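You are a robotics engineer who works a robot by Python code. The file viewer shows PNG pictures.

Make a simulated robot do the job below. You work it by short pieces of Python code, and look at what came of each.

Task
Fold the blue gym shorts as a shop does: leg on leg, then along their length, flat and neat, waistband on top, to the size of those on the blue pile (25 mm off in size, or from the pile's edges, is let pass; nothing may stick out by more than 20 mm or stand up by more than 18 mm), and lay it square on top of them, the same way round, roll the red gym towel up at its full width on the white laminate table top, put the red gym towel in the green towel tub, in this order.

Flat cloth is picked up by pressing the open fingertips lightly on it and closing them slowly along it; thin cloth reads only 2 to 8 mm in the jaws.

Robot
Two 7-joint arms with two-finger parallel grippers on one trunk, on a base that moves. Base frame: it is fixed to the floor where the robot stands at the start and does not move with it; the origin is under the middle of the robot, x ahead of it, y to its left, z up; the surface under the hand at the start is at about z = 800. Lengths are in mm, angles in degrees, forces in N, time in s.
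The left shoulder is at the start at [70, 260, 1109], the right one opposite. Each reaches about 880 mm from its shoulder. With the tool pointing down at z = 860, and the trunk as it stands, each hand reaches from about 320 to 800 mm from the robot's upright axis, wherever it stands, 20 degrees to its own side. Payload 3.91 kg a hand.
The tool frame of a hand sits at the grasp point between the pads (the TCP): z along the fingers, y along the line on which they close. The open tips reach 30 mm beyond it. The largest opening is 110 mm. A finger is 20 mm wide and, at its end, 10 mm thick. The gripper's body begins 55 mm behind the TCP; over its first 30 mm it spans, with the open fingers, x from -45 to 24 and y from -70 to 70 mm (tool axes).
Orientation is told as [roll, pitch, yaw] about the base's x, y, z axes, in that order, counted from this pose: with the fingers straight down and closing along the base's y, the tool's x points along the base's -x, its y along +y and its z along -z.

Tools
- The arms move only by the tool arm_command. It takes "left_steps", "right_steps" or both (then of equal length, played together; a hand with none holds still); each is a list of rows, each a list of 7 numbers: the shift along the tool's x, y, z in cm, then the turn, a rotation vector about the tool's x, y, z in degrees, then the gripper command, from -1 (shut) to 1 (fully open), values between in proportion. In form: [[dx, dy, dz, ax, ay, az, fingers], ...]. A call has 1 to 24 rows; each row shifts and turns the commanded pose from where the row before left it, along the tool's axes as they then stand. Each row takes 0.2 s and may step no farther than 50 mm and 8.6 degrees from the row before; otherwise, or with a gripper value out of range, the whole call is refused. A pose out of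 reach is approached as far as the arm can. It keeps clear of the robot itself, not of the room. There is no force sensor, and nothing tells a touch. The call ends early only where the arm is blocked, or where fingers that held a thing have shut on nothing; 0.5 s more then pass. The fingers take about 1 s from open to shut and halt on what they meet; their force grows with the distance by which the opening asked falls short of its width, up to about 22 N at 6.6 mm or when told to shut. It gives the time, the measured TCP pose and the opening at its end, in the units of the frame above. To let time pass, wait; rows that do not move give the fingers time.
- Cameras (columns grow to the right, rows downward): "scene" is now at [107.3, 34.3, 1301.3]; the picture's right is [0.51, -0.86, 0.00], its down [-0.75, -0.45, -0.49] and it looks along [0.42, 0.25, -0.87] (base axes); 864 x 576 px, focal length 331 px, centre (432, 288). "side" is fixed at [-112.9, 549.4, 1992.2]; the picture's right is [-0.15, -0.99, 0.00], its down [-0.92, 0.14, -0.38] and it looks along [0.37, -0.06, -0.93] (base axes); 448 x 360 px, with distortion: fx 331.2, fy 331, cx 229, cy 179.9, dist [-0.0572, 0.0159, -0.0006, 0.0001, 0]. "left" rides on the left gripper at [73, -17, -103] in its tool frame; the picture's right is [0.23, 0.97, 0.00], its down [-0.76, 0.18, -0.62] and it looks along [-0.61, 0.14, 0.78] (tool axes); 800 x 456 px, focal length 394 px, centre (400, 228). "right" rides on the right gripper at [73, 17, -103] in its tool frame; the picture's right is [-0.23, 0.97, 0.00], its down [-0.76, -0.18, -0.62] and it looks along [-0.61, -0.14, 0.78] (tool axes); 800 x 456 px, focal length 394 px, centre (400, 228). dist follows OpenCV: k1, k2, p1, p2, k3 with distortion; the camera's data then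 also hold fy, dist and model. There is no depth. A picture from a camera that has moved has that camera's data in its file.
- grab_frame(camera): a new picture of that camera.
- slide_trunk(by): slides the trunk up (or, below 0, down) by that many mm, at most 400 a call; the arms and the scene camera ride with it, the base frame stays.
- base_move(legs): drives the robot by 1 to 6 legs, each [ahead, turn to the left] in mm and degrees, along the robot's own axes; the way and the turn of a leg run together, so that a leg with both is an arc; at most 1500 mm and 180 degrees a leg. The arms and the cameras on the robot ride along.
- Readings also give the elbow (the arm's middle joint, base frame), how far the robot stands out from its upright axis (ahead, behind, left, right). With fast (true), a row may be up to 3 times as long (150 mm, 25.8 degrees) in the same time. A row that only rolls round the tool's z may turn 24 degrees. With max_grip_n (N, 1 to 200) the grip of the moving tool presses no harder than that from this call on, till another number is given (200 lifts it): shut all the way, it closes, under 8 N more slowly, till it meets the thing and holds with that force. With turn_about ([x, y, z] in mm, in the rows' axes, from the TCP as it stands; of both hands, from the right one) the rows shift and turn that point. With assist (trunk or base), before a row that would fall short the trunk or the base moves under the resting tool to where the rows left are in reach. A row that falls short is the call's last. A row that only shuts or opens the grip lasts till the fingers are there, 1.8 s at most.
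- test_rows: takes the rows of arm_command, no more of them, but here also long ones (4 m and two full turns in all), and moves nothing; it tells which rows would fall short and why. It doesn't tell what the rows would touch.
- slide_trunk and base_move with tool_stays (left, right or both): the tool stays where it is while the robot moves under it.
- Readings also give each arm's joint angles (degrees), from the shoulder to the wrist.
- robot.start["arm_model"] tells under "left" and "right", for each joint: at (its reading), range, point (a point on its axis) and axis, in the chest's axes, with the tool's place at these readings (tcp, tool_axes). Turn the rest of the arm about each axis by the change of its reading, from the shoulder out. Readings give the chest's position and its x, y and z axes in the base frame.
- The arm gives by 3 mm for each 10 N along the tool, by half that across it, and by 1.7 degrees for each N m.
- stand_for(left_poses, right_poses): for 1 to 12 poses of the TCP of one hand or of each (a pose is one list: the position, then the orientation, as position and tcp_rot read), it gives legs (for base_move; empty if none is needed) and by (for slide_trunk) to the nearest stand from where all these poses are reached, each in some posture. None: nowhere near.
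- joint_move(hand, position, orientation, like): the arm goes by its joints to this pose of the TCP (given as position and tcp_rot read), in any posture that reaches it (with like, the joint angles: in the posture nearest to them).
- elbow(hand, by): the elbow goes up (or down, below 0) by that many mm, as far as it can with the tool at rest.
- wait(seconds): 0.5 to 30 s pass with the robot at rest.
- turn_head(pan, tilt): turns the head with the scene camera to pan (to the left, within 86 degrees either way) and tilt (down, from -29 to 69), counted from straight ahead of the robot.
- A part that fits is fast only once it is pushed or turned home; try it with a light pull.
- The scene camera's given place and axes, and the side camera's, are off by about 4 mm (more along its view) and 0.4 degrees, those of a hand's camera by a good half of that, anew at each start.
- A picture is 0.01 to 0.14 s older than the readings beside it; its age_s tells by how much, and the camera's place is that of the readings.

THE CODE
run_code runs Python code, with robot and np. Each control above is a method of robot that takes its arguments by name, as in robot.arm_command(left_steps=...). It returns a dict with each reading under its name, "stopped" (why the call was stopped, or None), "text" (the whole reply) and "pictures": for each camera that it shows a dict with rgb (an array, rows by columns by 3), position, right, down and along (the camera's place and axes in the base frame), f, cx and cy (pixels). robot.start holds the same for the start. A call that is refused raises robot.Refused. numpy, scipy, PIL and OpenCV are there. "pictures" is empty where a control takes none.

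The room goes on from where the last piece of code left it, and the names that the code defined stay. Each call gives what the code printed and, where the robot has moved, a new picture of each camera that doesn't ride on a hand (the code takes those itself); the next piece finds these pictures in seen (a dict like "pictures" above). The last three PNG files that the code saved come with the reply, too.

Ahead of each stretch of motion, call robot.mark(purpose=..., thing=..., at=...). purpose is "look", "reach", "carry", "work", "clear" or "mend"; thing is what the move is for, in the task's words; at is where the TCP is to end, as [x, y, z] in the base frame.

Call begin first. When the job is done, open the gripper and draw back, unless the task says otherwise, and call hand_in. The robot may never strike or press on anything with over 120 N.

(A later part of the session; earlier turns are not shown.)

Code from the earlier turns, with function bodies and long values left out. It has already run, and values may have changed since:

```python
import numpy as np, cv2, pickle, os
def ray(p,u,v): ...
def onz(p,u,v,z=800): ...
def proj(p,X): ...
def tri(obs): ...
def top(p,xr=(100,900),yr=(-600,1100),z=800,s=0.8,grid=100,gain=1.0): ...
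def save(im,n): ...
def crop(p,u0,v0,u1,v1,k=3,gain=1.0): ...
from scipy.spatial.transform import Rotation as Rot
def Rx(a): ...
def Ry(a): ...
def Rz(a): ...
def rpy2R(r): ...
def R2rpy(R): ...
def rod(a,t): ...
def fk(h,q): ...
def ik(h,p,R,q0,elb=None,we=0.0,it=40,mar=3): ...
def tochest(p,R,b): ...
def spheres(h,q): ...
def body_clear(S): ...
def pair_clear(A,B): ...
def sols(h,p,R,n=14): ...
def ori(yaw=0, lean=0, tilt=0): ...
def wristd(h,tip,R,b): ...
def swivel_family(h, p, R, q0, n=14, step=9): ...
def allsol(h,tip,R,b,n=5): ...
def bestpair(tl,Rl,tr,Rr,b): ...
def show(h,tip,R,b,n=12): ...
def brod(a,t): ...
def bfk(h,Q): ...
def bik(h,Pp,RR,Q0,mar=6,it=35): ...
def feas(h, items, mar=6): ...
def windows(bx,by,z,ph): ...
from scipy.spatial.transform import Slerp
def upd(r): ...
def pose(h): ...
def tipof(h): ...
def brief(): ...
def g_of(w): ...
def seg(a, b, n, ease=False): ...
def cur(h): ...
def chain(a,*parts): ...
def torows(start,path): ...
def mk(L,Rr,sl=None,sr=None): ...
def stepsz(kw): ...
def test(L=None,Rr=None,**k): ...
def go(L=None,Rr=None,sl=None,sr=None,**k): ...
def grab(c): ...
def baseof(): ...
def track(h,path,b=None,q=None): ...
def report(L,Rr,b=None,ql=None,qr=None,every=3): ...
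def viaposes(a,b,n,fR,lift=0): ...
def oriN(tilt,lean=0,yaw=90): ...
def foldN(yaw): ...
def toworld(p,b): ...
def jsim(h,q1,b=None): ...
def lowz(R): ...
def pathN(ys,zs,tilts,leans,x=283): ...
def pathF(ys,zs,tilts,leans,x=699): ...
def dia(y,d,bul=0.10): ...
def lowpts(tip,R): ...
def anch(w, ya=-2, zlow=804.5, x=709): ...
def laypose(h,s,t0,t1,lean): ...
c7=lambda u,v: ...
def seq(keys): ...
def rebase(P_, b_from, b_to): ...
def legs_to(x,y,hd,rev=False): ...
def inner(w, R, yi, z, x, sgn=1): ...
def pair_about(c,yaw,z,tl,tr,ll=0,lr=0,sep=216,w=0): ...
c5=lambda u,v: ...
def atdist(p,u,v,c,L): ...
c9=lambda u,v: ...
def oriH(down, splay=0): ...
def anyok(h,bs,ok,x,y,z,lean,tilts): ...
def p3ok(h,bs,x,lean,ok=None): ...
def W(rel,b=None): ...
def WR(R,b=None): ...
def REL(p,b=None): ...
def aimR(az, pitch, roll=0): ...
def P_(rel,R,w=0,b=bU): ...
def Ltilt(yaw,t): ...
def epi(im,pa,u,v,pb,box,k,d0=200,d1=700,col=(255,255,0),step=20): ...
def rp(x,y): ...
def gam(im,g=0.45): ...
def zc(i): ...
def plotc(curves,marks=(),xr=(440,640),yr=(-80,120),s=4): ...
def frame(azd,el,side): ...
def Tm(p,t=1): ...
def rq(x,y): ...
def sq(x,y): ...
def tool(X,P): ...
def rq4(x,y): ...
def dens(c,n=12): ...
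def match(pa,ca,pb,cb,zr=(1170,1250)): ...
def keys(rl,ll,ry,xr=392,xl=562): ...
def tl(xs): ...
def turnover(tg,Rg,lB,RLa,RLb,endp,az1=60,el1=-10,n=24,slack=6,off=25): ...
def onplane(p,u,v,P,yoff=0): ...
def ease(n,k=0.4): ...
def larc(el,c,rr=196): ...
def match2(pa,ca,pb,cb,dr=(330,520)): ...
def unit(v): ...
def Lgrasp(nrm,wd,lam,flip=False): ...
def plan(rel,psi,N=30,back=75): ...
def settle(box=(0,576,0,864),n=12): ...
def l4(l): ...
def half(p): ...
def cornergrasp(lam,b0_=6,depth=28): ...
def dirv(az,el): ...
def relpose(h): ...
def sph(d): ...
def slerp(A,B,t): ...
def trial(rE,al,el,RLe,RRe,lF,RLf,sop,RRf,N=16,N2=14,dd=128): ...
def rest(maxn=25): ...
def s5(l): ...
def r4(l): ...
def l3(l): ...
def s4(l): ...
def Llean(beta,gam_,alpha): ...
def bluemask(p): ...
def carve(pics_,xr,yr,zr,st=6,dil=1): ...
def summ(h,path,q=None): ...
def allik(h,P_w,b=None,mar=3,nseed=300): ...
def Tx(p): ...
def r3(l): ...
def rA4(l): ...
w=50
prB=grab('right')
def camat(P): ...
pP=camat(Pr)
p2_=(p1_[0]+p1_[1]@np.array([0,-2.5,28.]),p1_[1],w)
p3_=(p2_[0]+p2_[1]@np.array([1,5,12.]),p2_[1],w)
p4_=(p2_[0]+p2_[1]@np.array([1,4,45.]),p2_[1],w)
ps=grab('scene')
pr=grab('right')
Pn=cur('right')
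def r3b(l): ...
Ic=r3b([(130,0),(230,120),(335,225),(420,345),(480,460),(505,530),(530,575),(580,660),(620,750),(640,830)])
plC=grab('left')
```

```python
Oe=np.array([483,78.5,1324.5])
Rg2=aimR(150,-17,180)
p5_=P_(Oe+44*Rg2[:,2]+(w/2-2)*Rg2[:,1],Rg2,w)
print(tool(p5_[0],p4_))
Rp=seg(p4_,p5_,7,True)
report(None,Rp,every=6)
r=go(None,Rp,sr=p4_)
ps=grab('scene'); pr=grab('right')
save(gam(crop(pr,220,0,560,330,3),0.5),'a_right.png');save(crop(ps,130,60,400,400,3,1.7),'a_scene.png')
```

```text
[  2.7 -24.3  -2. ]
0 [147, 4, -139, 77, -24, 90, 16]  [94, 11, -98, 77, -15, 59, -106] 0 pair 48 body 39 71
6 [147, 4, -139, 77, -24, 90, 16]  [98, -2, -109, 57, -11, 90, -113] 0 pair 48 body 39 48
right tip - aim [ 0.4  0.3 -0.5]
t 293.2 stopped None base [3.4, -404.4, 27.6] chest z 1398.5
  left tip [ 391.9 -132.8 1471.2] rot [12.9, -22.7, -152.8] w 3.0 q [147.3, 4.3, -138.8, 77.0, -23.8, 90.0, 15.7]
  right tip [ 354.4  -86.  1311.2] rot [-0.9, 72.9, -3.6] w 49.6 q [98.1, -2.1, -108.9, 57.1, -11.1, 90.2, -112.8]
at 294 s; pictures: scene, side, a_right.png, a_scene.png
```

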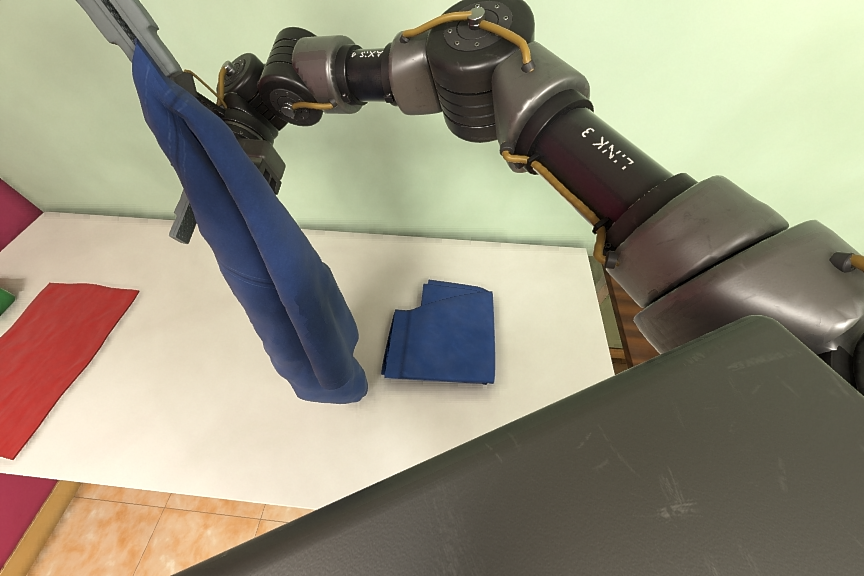

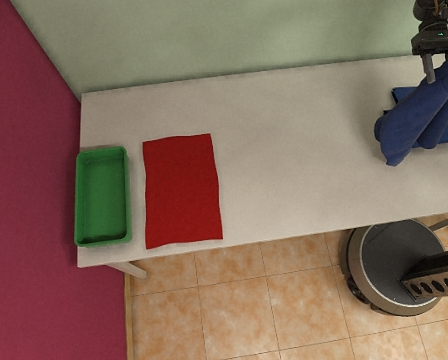

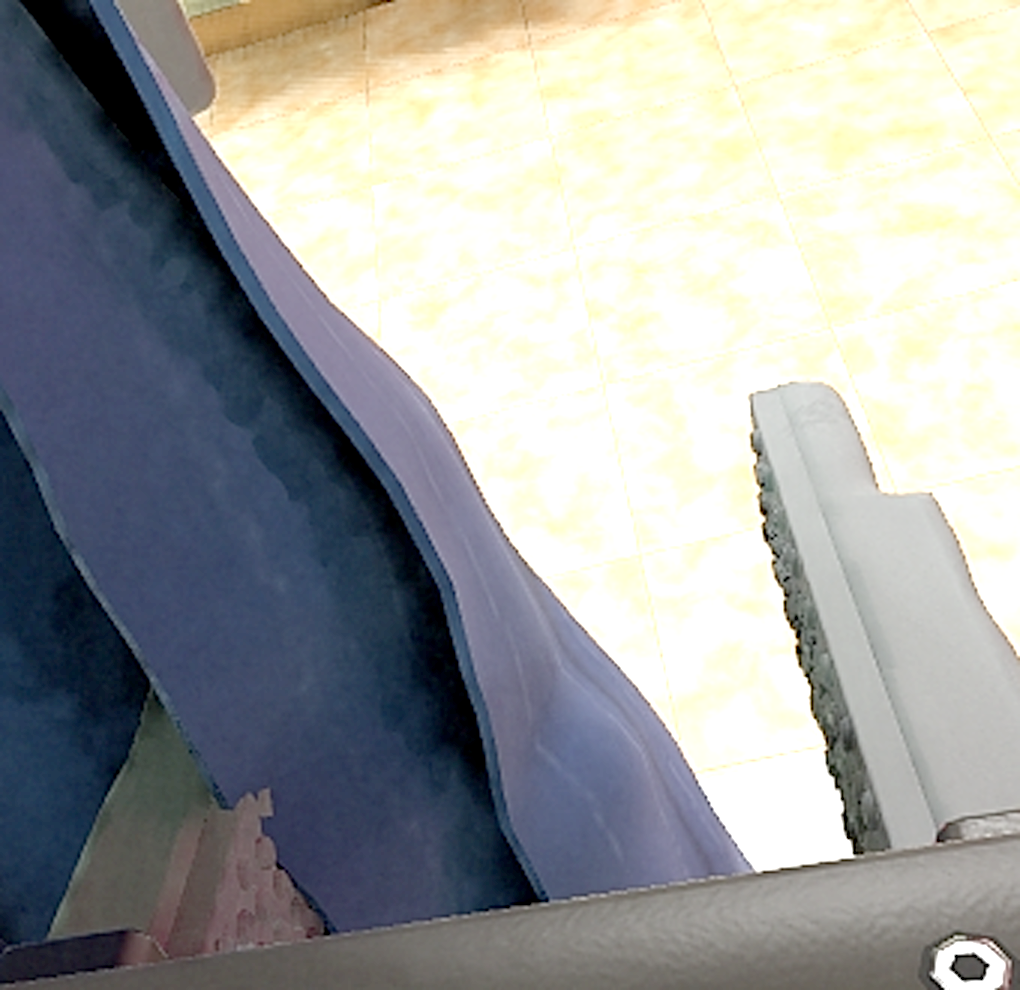

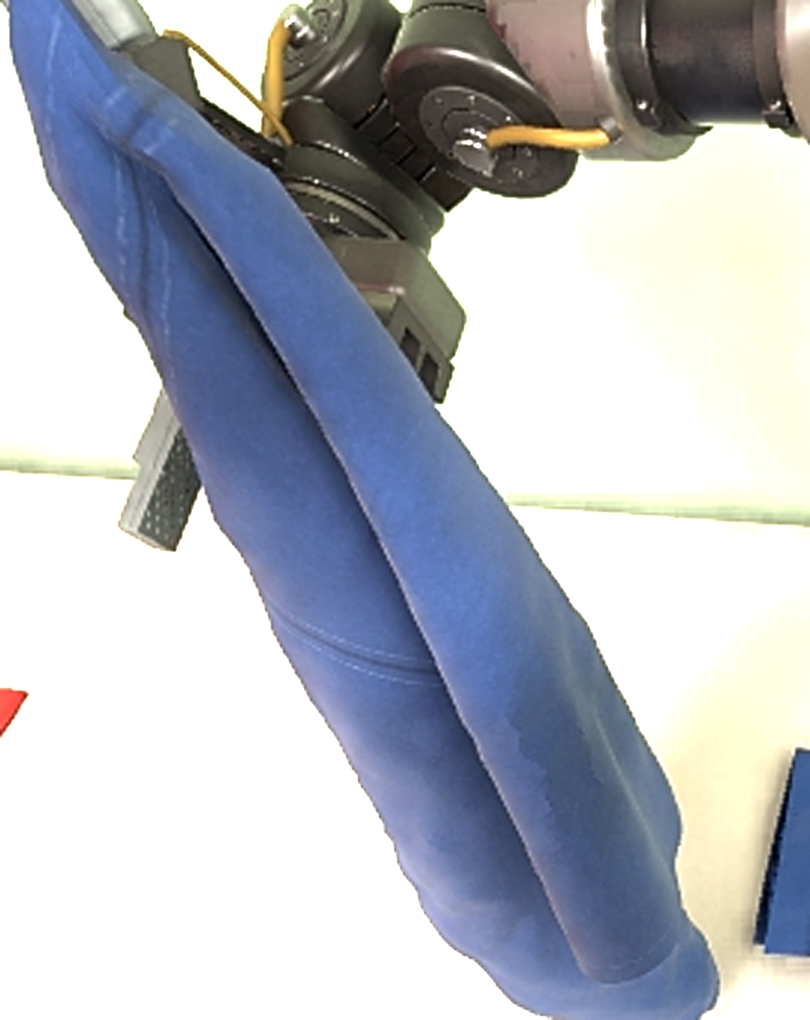

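```python
Pn=cur('right')
for u,v in r3b([(410,520),(450,620),(475,700),(495,790),(510,845),(230,805),(160,700)]):
    o,d=ray(pr,u,v);t=((Pn[0]-o)@Pn[1][:,0])/(d@Pn[1][:,0]);print(tool(o+t*d,Pn).round().astype(int).tolist()[1:],end=' ')
print(tool(onz(pr,*r3b([(505,830)])[0],1295),Pn))
p6_=(p5_[0]+p5_[1]@np.array([0,-13,1.]),p5_[1],0)
r=go(None,seg(p5_,p6_,6)+[p6_],sr=p5_)
ps=grab('scene'); pr=grab('right')
save(gam(crop(pr,220,0,560,330,3),0.5),'a_right.png');save(crop(ps,130,60,400,400,3,1.7),'a_scene.png')
```

```text
[-18, -1] [-11, -26] [-8, -41] [-5, -54] [-4, -62] [-32, -50] [-45, -30] [-26.9 -11.5 -32.4]
right tip - aim [ 0.  -0.3 -0.9]
t 297.5 stopped None base [3.4, -404.4, 27.6] chest z 1398.5
  left tip [ 392.  -133.3 1471.4] rot [12.9, -22.7, -152.8] w 3.0 q [147.3, 4.3, -138.8, 77.0, -23.8, 90.0, 15.7]
  right tip [ 352.5  -99.5 1310.5] rot [-0.7, 72.5, -3.5] w 3.4 q [98.8, 0.4, -109.0, 61.9, -11.2, 87.8, -113.0]
at 298 s; pictures: scene, side, a_right.png, a_scene.png
```

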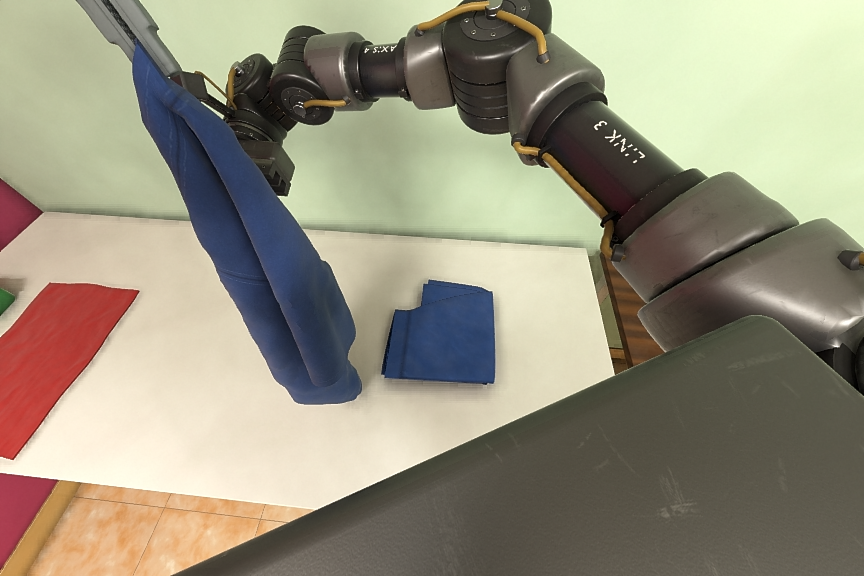

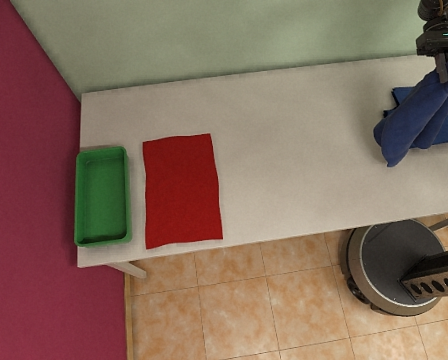

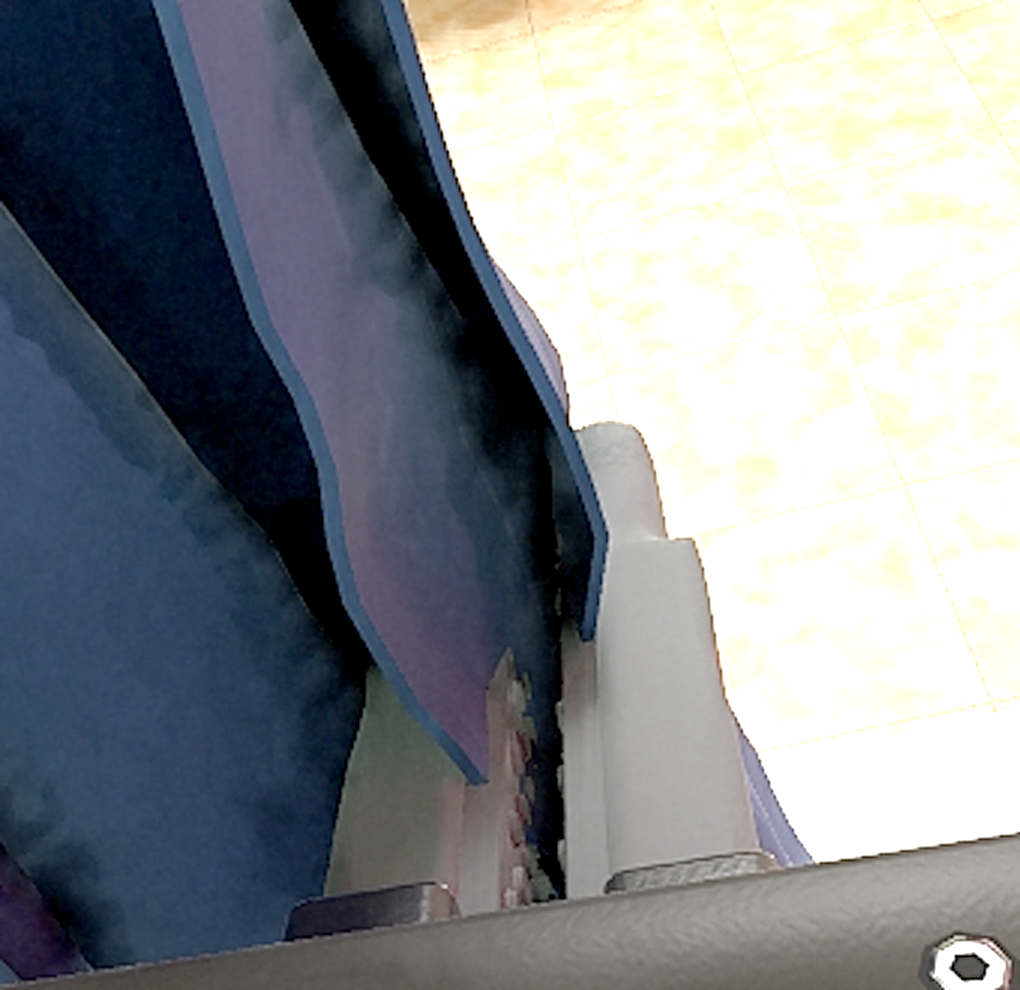

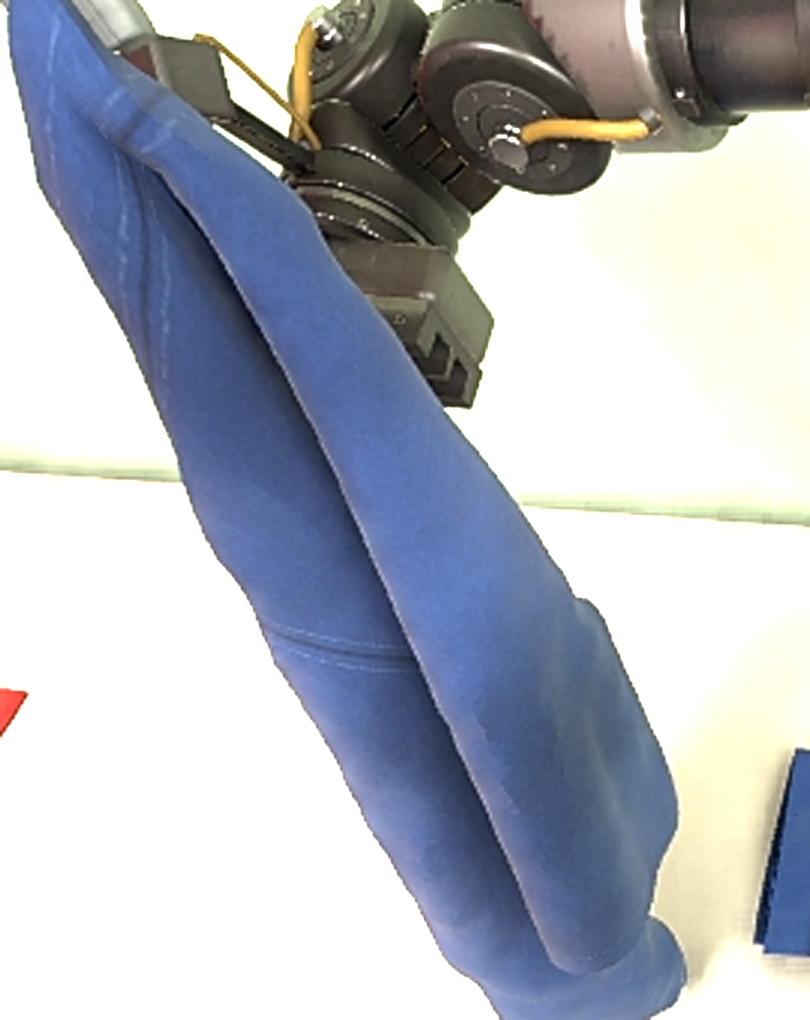

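```python
lp,lR=relpose('left');rp_,rR=relpose('right');print(lp,rp_,sph(lp-rp_),rR.round(2).T)
def frame_zn(z,n):
    z=unit(z);n=unit(np.array(n)-z*(np.array(n)@z));return np.c_[np.cross(n,z),n,z]
def spline_path(keys,ns):
    # keys: (pos,R,w); smooth positions, piecewise slerp
    from scipy.interpolate import PchipInterpolator
    T=np.r_[0,np.cumsum(ns)];pp=PchipInterpolator(T,np.array([k[0] for k in keys]));sl=Slerp(T,Rot.from_matrix([k[1] for k in keys]))
    return [P_(pp(i),sl(i).as_matrix(),float(np.interp(i,T,[k[2] for k in keys]))) for i in range(1,T[-1]+1)]
r1=np.array([465,40,1395.]);R1=frame_zn(dirv(145,-30),dirv(55,-55))
r2=np.array([440,-25,1430.]);R2_=frame_zn(dirv(250,-72),dirv(70,-18))
l1=r1+140*dirv(62,22);l2=r2+118*dirv(82,-42)
lm=(rp_+r1)/2+145*dirv(50,62)
RLg=aimR(-108,-42)
Rp=spline_path([(rp_,rR,0),(r1,R1,0),(r2,R2_,0)],[11,13])
Lp=spline_path([(lp,lR,0),(lm,slerp(lR,RLg,0.15),0),(l1,slerp(lR,RLg,0.4),0),((r1+r2)/2+132*dirv(72,-12),slerp(lR,RLg,0.7),0),(l2,RLg,0)],[6,5,6,7])
report(Lp,Rp,every=2);test(Lp,Rp);print([round(np.linalg.norm(a[0]-b[0])) for a,b in zip(Lp,Rp)])
```

```text
[ 469.99280801   60.18818173 1471.42237011] [ 450.64285928  108.43973816 1310.47949927] (np.float64(-68.14811538500274), np.float64(72.09879908959137), np.float64(169.1308395505783)) [[-0.26  0.16  0.95]
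 [ 0.51  0.86 -0.  ]
 [-0.82  0.48 -0.3 ]]
0 [147, 4, -139, 75, -32, 92, 8] 0 [100, 2, -108, 64, -13, 87, -109] 0 pair 41 body 39 55
2 [147, 5, -143, 73, -35, 94, 5] 0 [103, 4, -107, 66, -17, 86, -102] 0 pair 40 body 41 58
4 [146, 7, -145, 72, -31, 95, 9] 2 [106, 6, -107, 68, -21, 85, -94] 0 pair 47 body 46 60
6 [145, 11, -145, 72, -25, 95, 19] 6 [109, 8, -107, 69, -24, 85, -86] 0 pair 57 body 54 61
8 [142, 12, -145, 70, -32, 95, 17] 4 [112, 9, -108, 70, -26, 86, -79] 0 pair 68 body 57 61
10 [139, 14, -143, 70, -39, 93, 16] 0 [115, 9, -109, 70, -28, 86, -71] 0 pair 74 body 62 61
12 [136, 19, -135, 74, -49, 86, 18] 0 [122, 4, -120, 67, -18, 95, -75] 0 pair 60 body 71 46
14 [131, 26, -122, 81, -54, 75, 27] 0 [127, -1, -129, 65, -6, 100, -77] 0 pair 60 body 87 33
16 [126, 33, -112, 89, -53, 66, 40] 0 [132, -5, -136, 65, 8, 102, -76] 0 pair 73 body 100 23
18 [122, 36, -106, 96, -50, 59, 52] 0 [136, -7, -142, 66, 30, 103, -67] 0 pair 67 body 108 15
20 [118, 38, -100, 101, -47, 53, 63] 0 [135, -8, -142, 64, 62, 109, -43] 0 pair 61 body 113 13
22 [114, 39, -96, 107, -45, 46, 74] 0 [137, -11, -142, 65, 82, 113, -32] 9 pair 57 body 115 7
23 [113, 39, -94, 109, -44, 42, 79] 0 [140, -13, -145, 65, 82, 113, -38] 17 pair 54 body 115 1
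left_steps 24 max mm 15.5 max deg 3.5
right_steps 24 max mm 12.7 max deg 6.5
right hand would fall short: row 24 (row 24: joint 3, 5 at its end (1 is at the shoulder); short by 7.0 mm and 6.0 degrees; the last pose is in reach with the trunk moved by -50.0 mm; with assist the robot looks for a place from which the rows are in reach)
[159, 150, 143, 139, 136, 135, 135, 136, 137, 139, 140, 139, 136, 133, 131, 130, 131, 131, 131, 130, 129, 126, 123, 118]
at 302 s; pictures: scene, side
```

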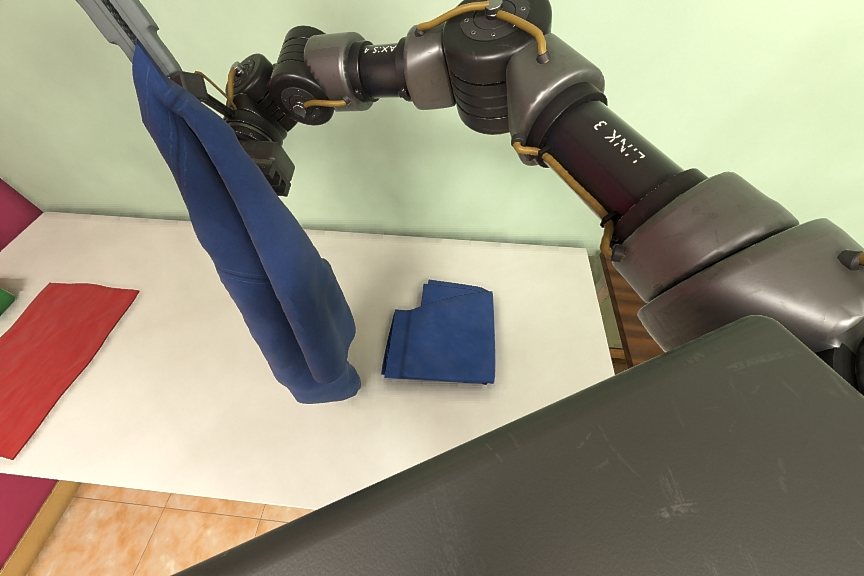

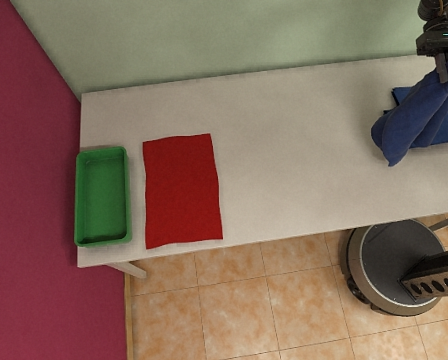

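```python
r1=np.array([450,-20,1385.]);R1=frame_zn(dirv(132,-35),dirv(42,-50))
r2=np.array([430,-90,1400.]);R2_=frame_zn(dirv(250,-80),dirv(68,-10))
l1=r1+140*dirv(68,16);l2=r2+118*dirv(80,-42)
lm=(rp_+r1)/2+140*dirv(60,55)
RLg=aimR(-108,-42)
Rp=spline_path([(rp_,rR,0),(r1,R1,0),(r2,R2_,0)],[12,12])
Lp=spline_path([(lp,lR,0),(lm,slerp(lR,RLg,0.25),0),(l1,slerp(lR,RLg,0.5),0),((r1+r2)/2+132*dirv(74,-14),slerp(lR,RLg,0.75),0),(l2,RLg,0)],[6,6,6,6])
report(Lp,Rp,every=2);test(Lp,Rp);print([round(np.linalg.norm(a[0]-b[0])) for a,b in zip(Lp,Rp)])
```

```text
0 [147, 5, -138, 76, -33, 91, 9] 0 [100, 4, -108, 67, -13, 85, -110] 0 pair 40 body 40 58
2 [146, 7, -139, 75, -41, 91, 5] 0 [103, 10, -106, 74, -18, 80, -104] 0 pair 50 body 45 67
4 [144, 10, -139, 75, -44, 91, 7] 0 [106, 15, -104, 79, -24, 76, -97] 0 pair 71 body 50 75
6 [142, 12, -136, 75, -46, 90, 11] 0 [108, 19, -102, 83, -29, 73, -91] 0 pair 85 body 55 81
8 [139, 15, -131, 76, -48, 86, 16] 0 [111, 22, -101, 86, -33, 71, -84] 0 pair 92 body 62 86
10 [136, 18, -126, 78, -51, 81, 22] 0 [114, 24, -101, 89, -38, 69, -78] 0 pair 100 body 69 89
12 [131, 22, -119, 81, -51, 75, 30] 0 [120, 22, -107, 88, -40, 73, -83] 0 pair 100 body 78 82
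14 [126, 27, -112, 87, -51, 67, 40] 0 [129, 15, -119, 85, -39, 79, -98] 0 pair 96 body 89 64
16 [121, 30, -105, 94, -49, 59, 50] 0 [137, 8, -129, 85, -40, 82, -114] 0 pair 101 body 97 47
18 [117, 32, -101, 99, -46, 52, 60] 0 [143, 3, -132, 86, -47, 81, -132] 0 pair 96 body 102 34
20 [113, 33, -97, 104, -44, 45, 69] 0 [147, 0, -131, 89, -57, 75, -149] 0 pair 84 body 104 28
22 [109, 32, -94, 108, -42, 37, 78] 0 [150, 0, -126, 95, -62, 65, -158] 0 pair 76 body 104 29
23 [108, 31, -92, 110, -41, 33, 83] 0 [152, 1, -124, 99, -63, 60, -160] 0 pair 72 body 103 30
left_steps 24 max mm 16.2 max deg 2.9
right_steps 24 max mm 16.5 max deg 7.2
every row is in reach
[155, 145, 139, 137, 136, 137, 136, 136, 136, 137, 138, 140, 141, 140, 139, 138, 138, 138, 137, 135, 132, 128, 123, 118]
at 304 s; pictures: scene, side
```

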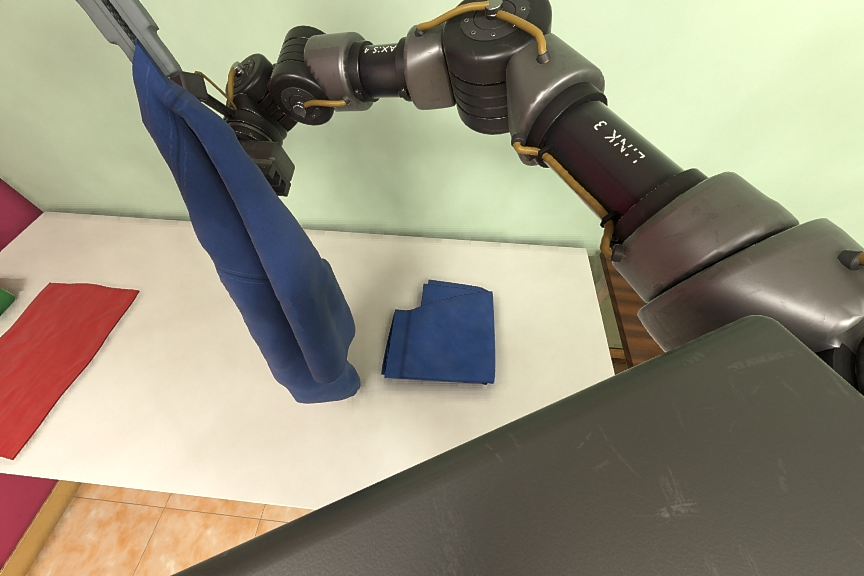

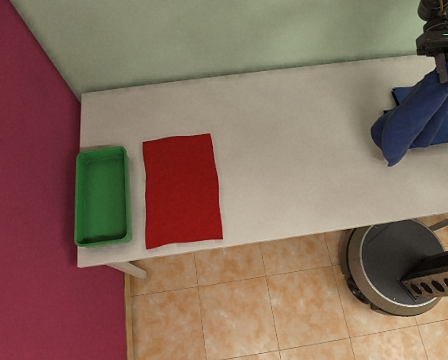

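```python
ps=rest(); pl=grab('left'); pr=grab('right'); pd=grab('side')
save(crop(ps,0,0,864,576,1.5 if False else 2,1.0)[::1,::1],'a.png')
save(np.vstack([gam(pl['rgb'],0.6),gam(pr['rgb'],0.6)]),'b.png')
save(crop(pd,0,0,448,360,3),'c.png')
brief()
print(len(Lp),len(Rp))
for i in [0,5,11,17,23]:
    print(i,REL(Lp[i][0]).round(),REL(Rp[i][0]).round(), Lp[i][2],Rp[i][2])
```

```text
rest 0 0
t 297.5 stopped None base [3.4, -404.4, 27.6] chest z 1398.5
  left tip [ 392.  -133.3 1471.4] rot [12.9, -22.7, -152.8] w 3.0 q [147.3, 4.3, -138.8, 77.0, -23.8, 90.0, 15.7]
  right tip [ 352.5  -99.5 1310.5] rot [-0.7, 72.5, -3.5] w 3.4 q [98.8, 0.4, -109.0, 61.9, -11.2, 87.8, -113.0]
24 24
0 [ 474.   74. 1471.] [ 451.   95. 1319.] 0.0 0.0
5 [ 490.  114. 1462.] [ 450.   36. 1358.] 0.0 0.0
11 [ 500.  105. 1424.] [ 450.  -20. 1385.] 0.0 0.0
17 [ 475.   68. 1361.] [ 444.  -61. 1396.] 0.0 0.0
23 [ 445.   -4. 1321.] [ 430.  -90. 1400.] 0.0 0.0
at 304 s; pictures: a.png, b.png, c.png
```

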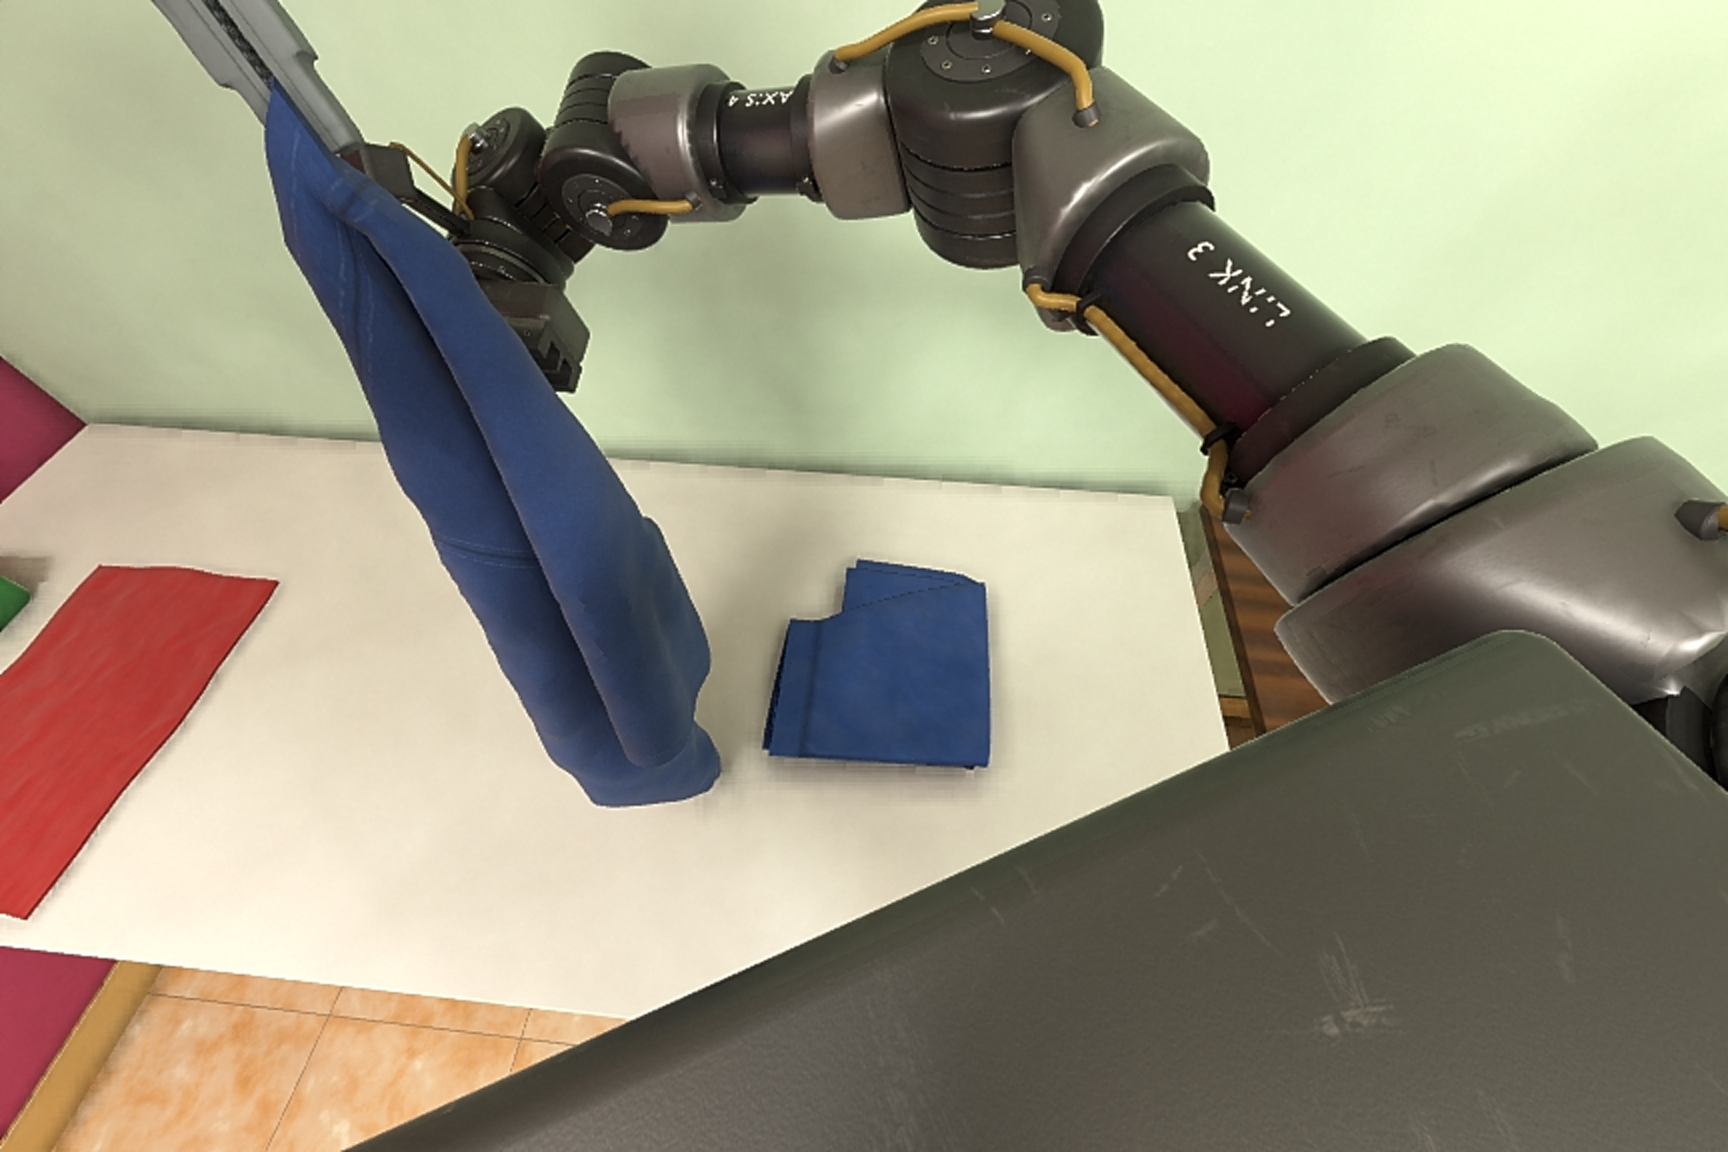

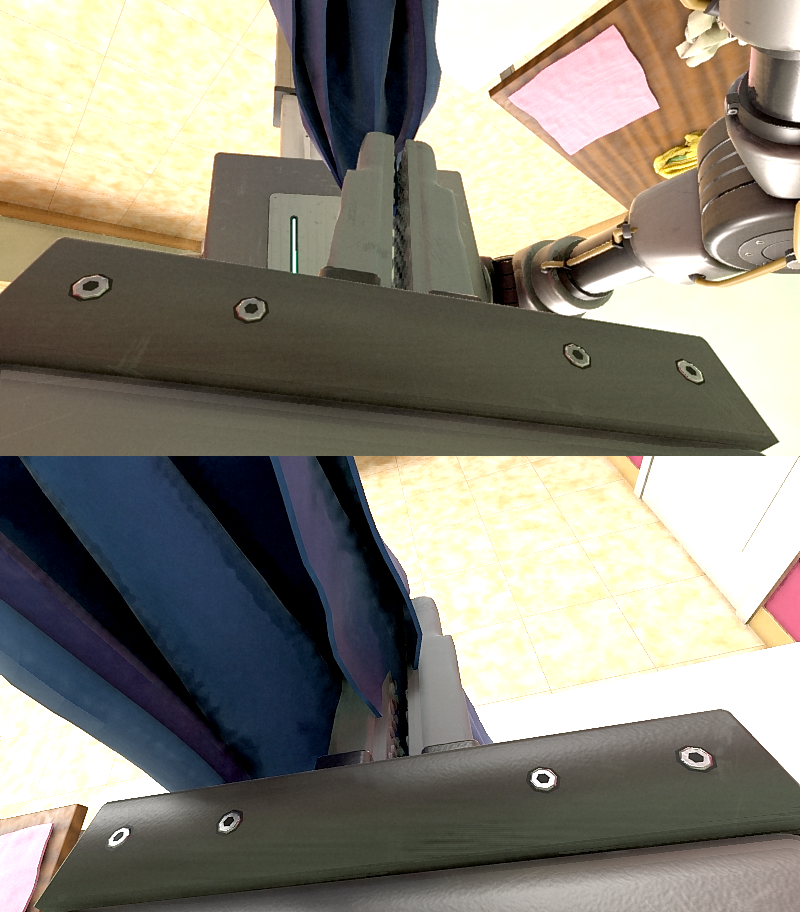

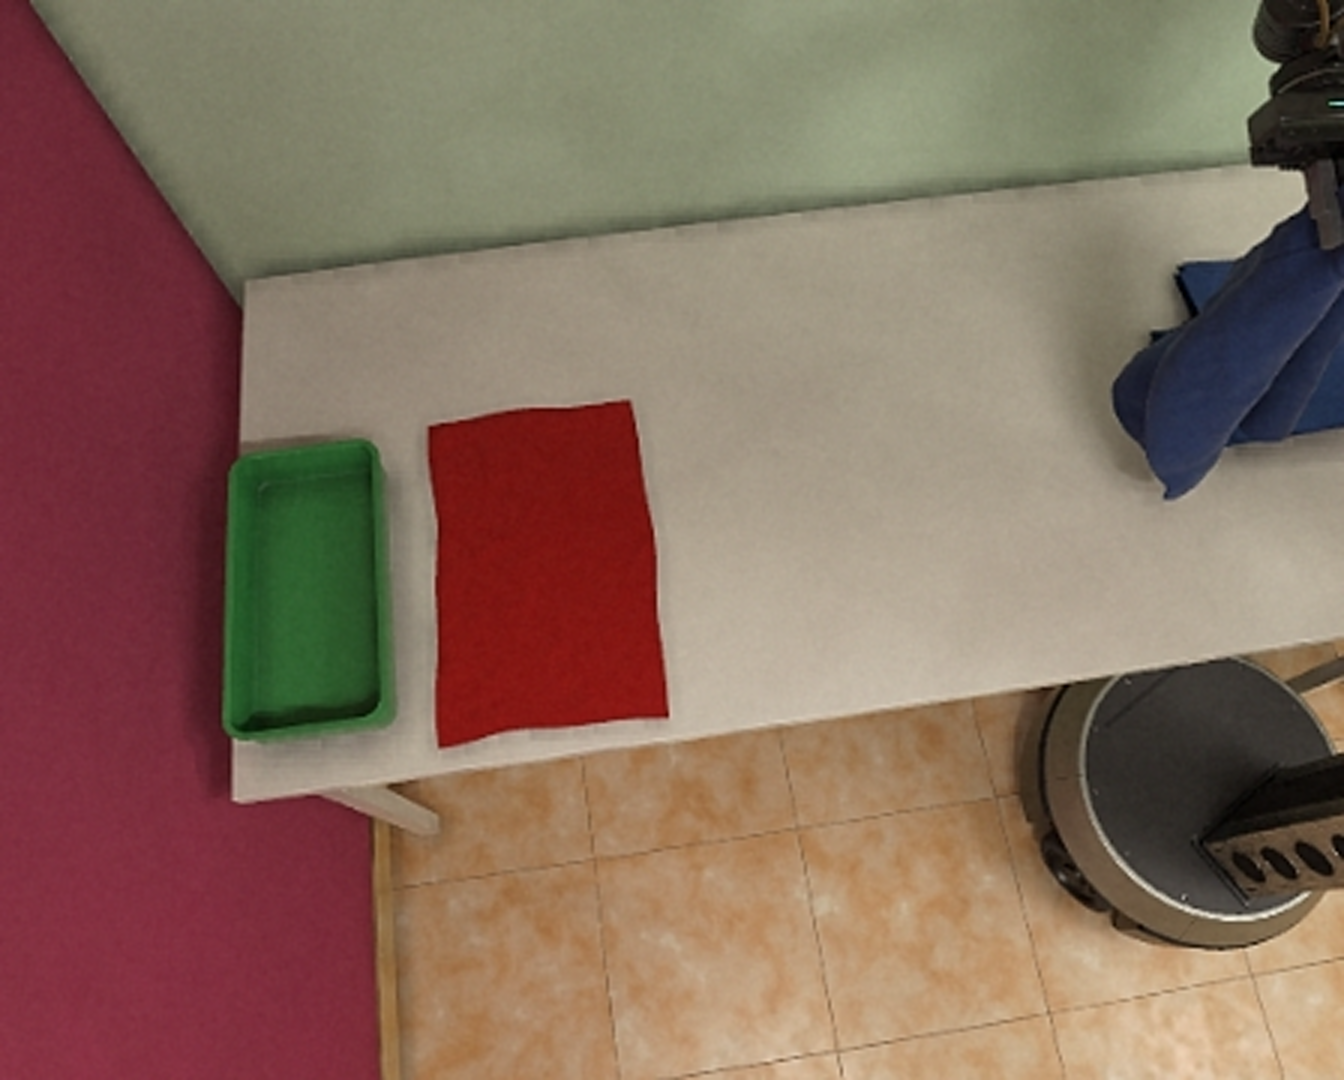

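```python
robot.mark(purpose='work',thing='blue gym shorts',at=[float(v) for v in (Rp[23][0]-30*Rp[23][1][:,2])])
r=go(Lp[:12],Rp[:12])
ps=rest(); pl=grab('left'); pr=grab('right'); pd=grab('side')
save(crop(ps,0,0,864,576,2,1.0),'a.png')
save(np.vstack([gam(pl['rgb'],0.6),gam(pr['rgb'],0.6)]),'b.png')
save(crop(pd,248,0,448,240,4),'c.png')
```

```text
left tip - aim [ 0.3 -0.8  1.3]
right tip - aim [-1.3  1.3 -0.8]
t 307.0 stopped None base [3.4, -404.4, 27.6] chest z 1398.5
  left tip [ 398.6  -80.6 1424.9] rot [12.8, -37.1, -120.9] w 3.0 q [135.2, 21.0, -126.6, 81.3, -38.6, 78.8, 35.1]
  right tip [ 410.1 -212.3 1384.2] rot [-44.8, 35.9, -79.4] w 3.5 q [115.3, 24.4, -101.8, 89.5, -38.4, 68.6, -74.8]
rest 16 0
at 316 s; pictures: scene, side, a.png, b.png, c.png
```

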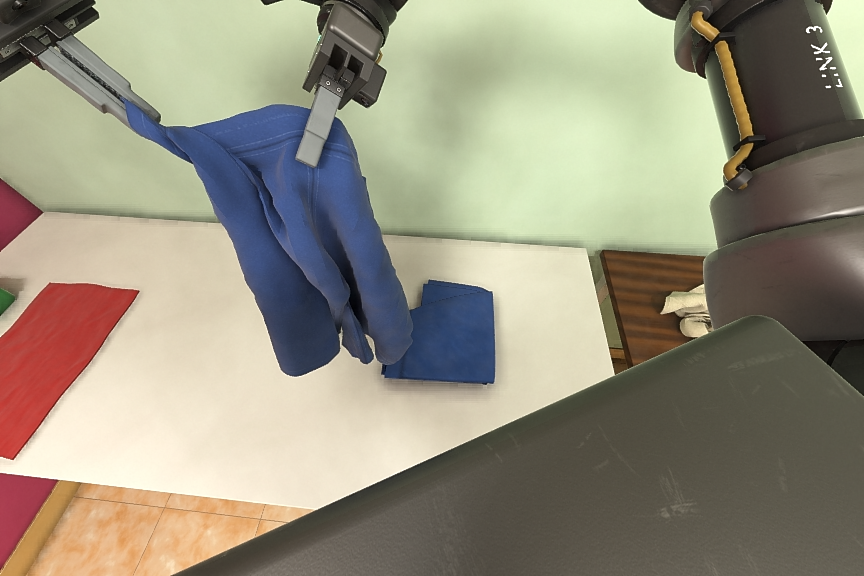

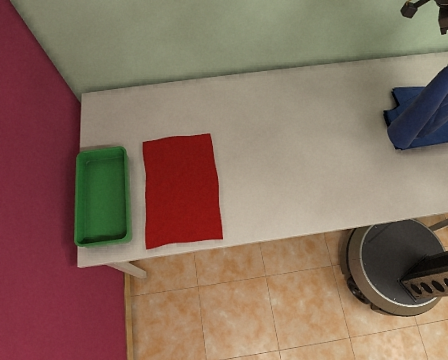

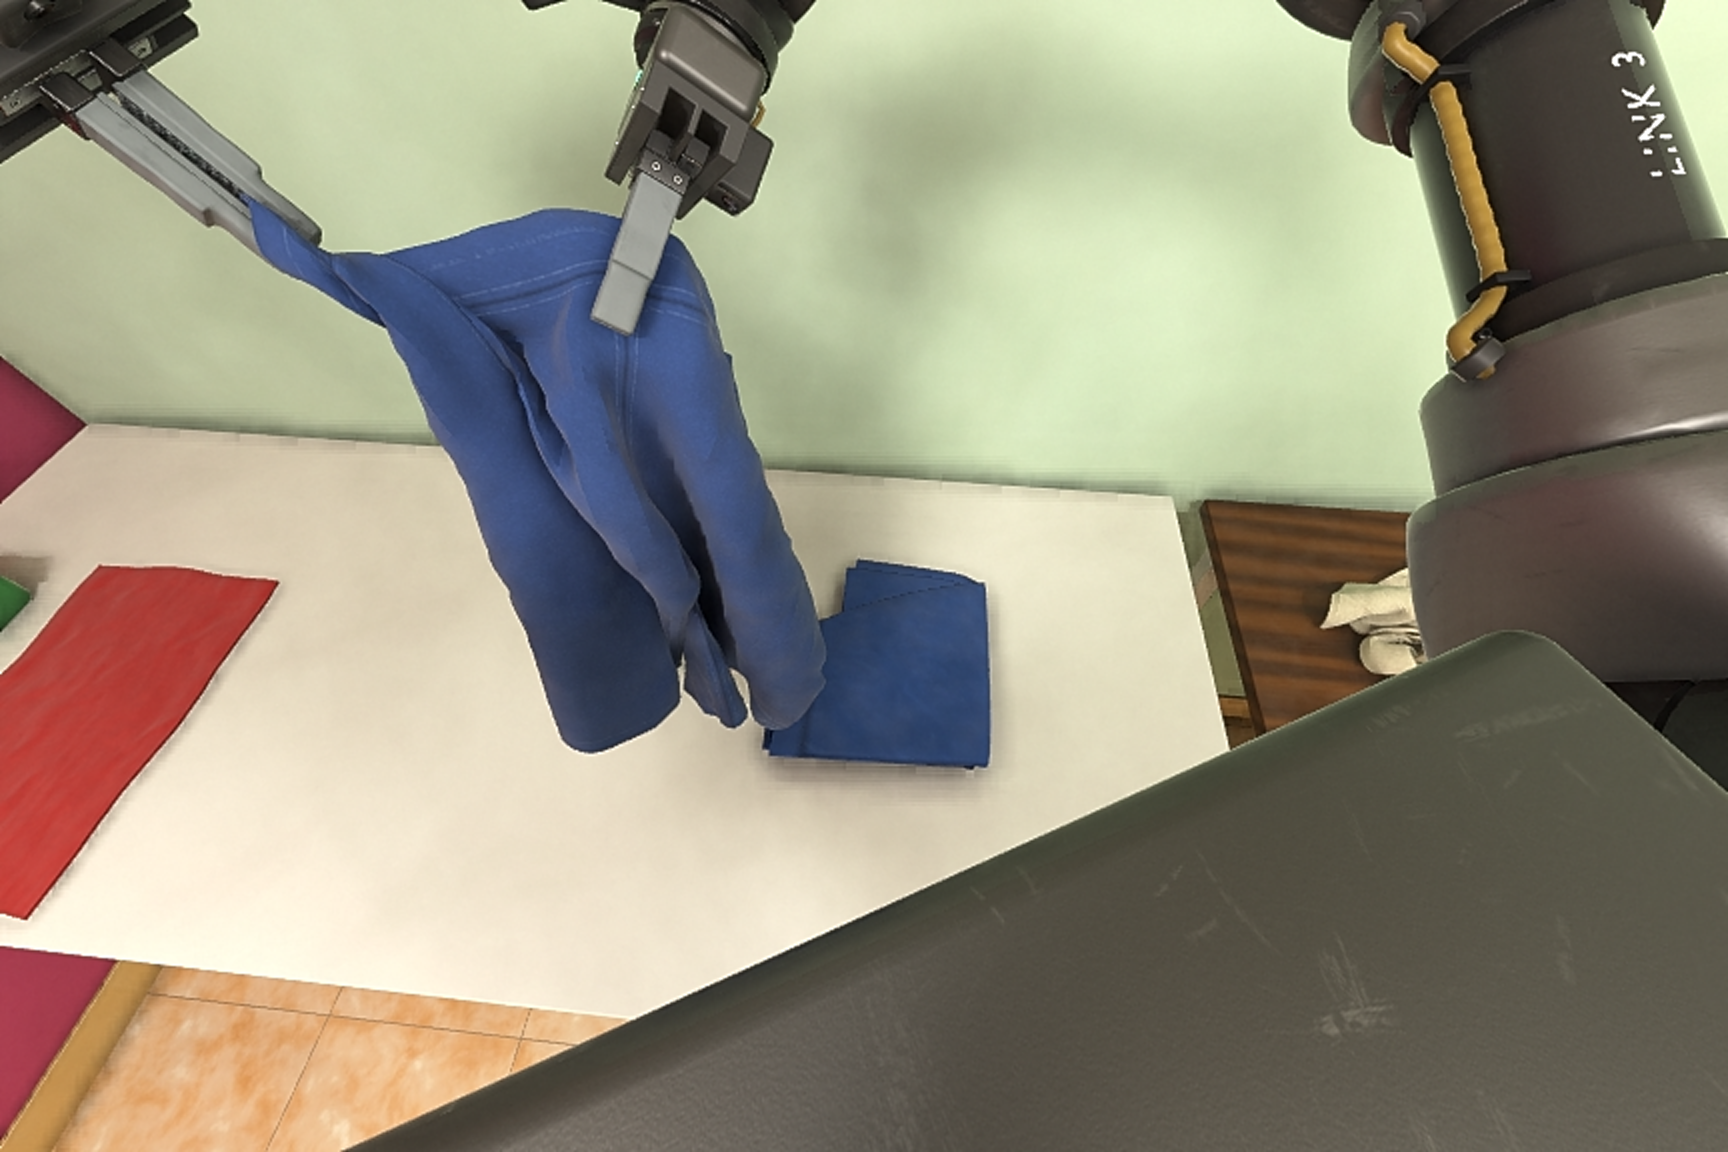

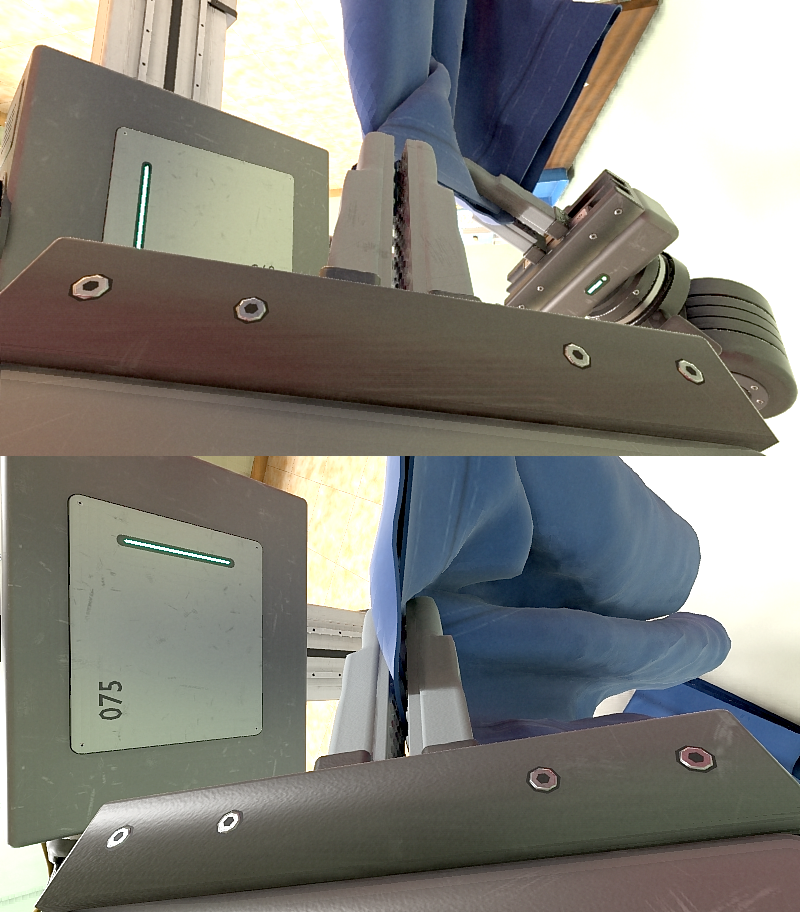

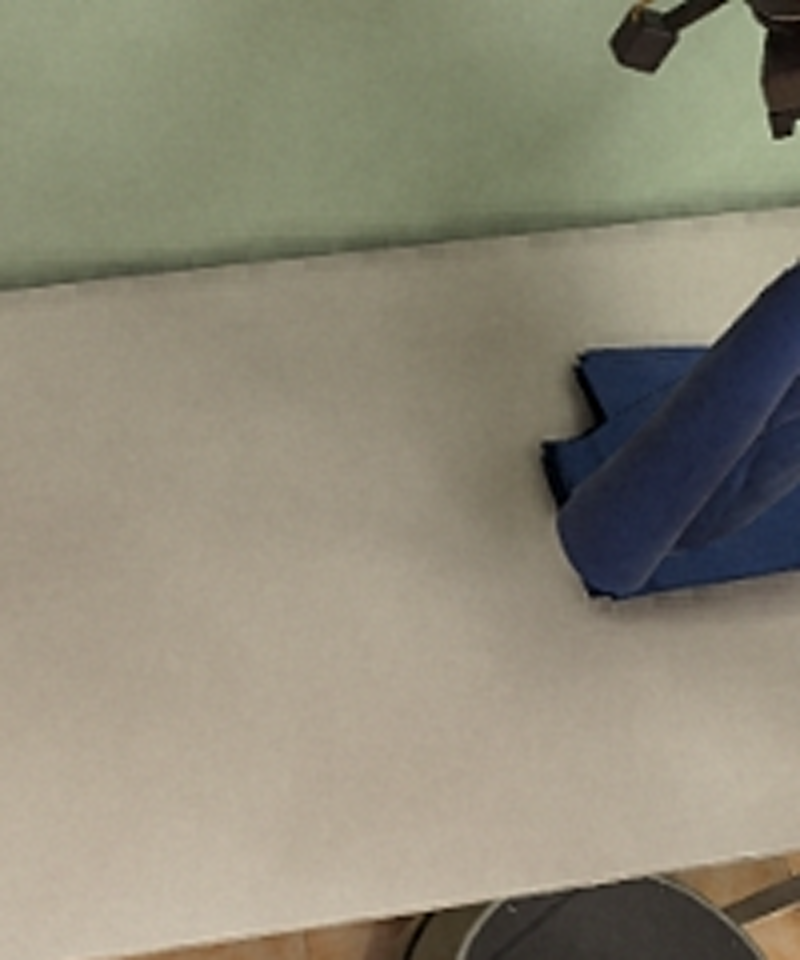

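```python
Rr_=relpose('right')[1]; print('n rel',Rr_[:,1].round(2),'z',Rr_[:,2].round(2))
r=test(Lp[12:],Rp[12:])
r=go(Lp[12:],Rp[12:])
ps=rest(); pl=grab('left'); pr=grab('right'); pd=grab('side')
save(crop(ps,100,0,600,420,3,1.2),'a.png')
save(np.vstack([gam(pl['rgb'],0.6),gam(pr['rgb'],0.6)]),'b.png')
```

```text
n rel [ 0.8   0.19 -0.57] z [-0.55  0.6  -0.57]
left_steps 12 max mm 16.2 max deg 2.9
right_steps 12 max mm 8.5 max deg 7.2
every row is in reach
left tip - aim [-1.4  1.1  0. ]
right tip - aim [ 2.3 -1.9 -0.6]
t 318.9 stopped None base [3.4, -404.4, 27.6] chest z 1398.6
  left tip [ 398.3 -200.3 1321.1] rot [-0.5, -47.9, -80.3] w 3.0 q [113.3, 30.8, -101.5, 109.9, -32.5, 35.0, 84.9]
  right tip [ 428.4 -286.8 1399.4] rot [-10.0, 0.1, 5.3] w 3.7 q [158.0, -3.2, -136.4, 101.0, -41.8, 64.2, -152.0]
rest 8 0
at 323 s; pictures: scene, side, a.png, b.png
```

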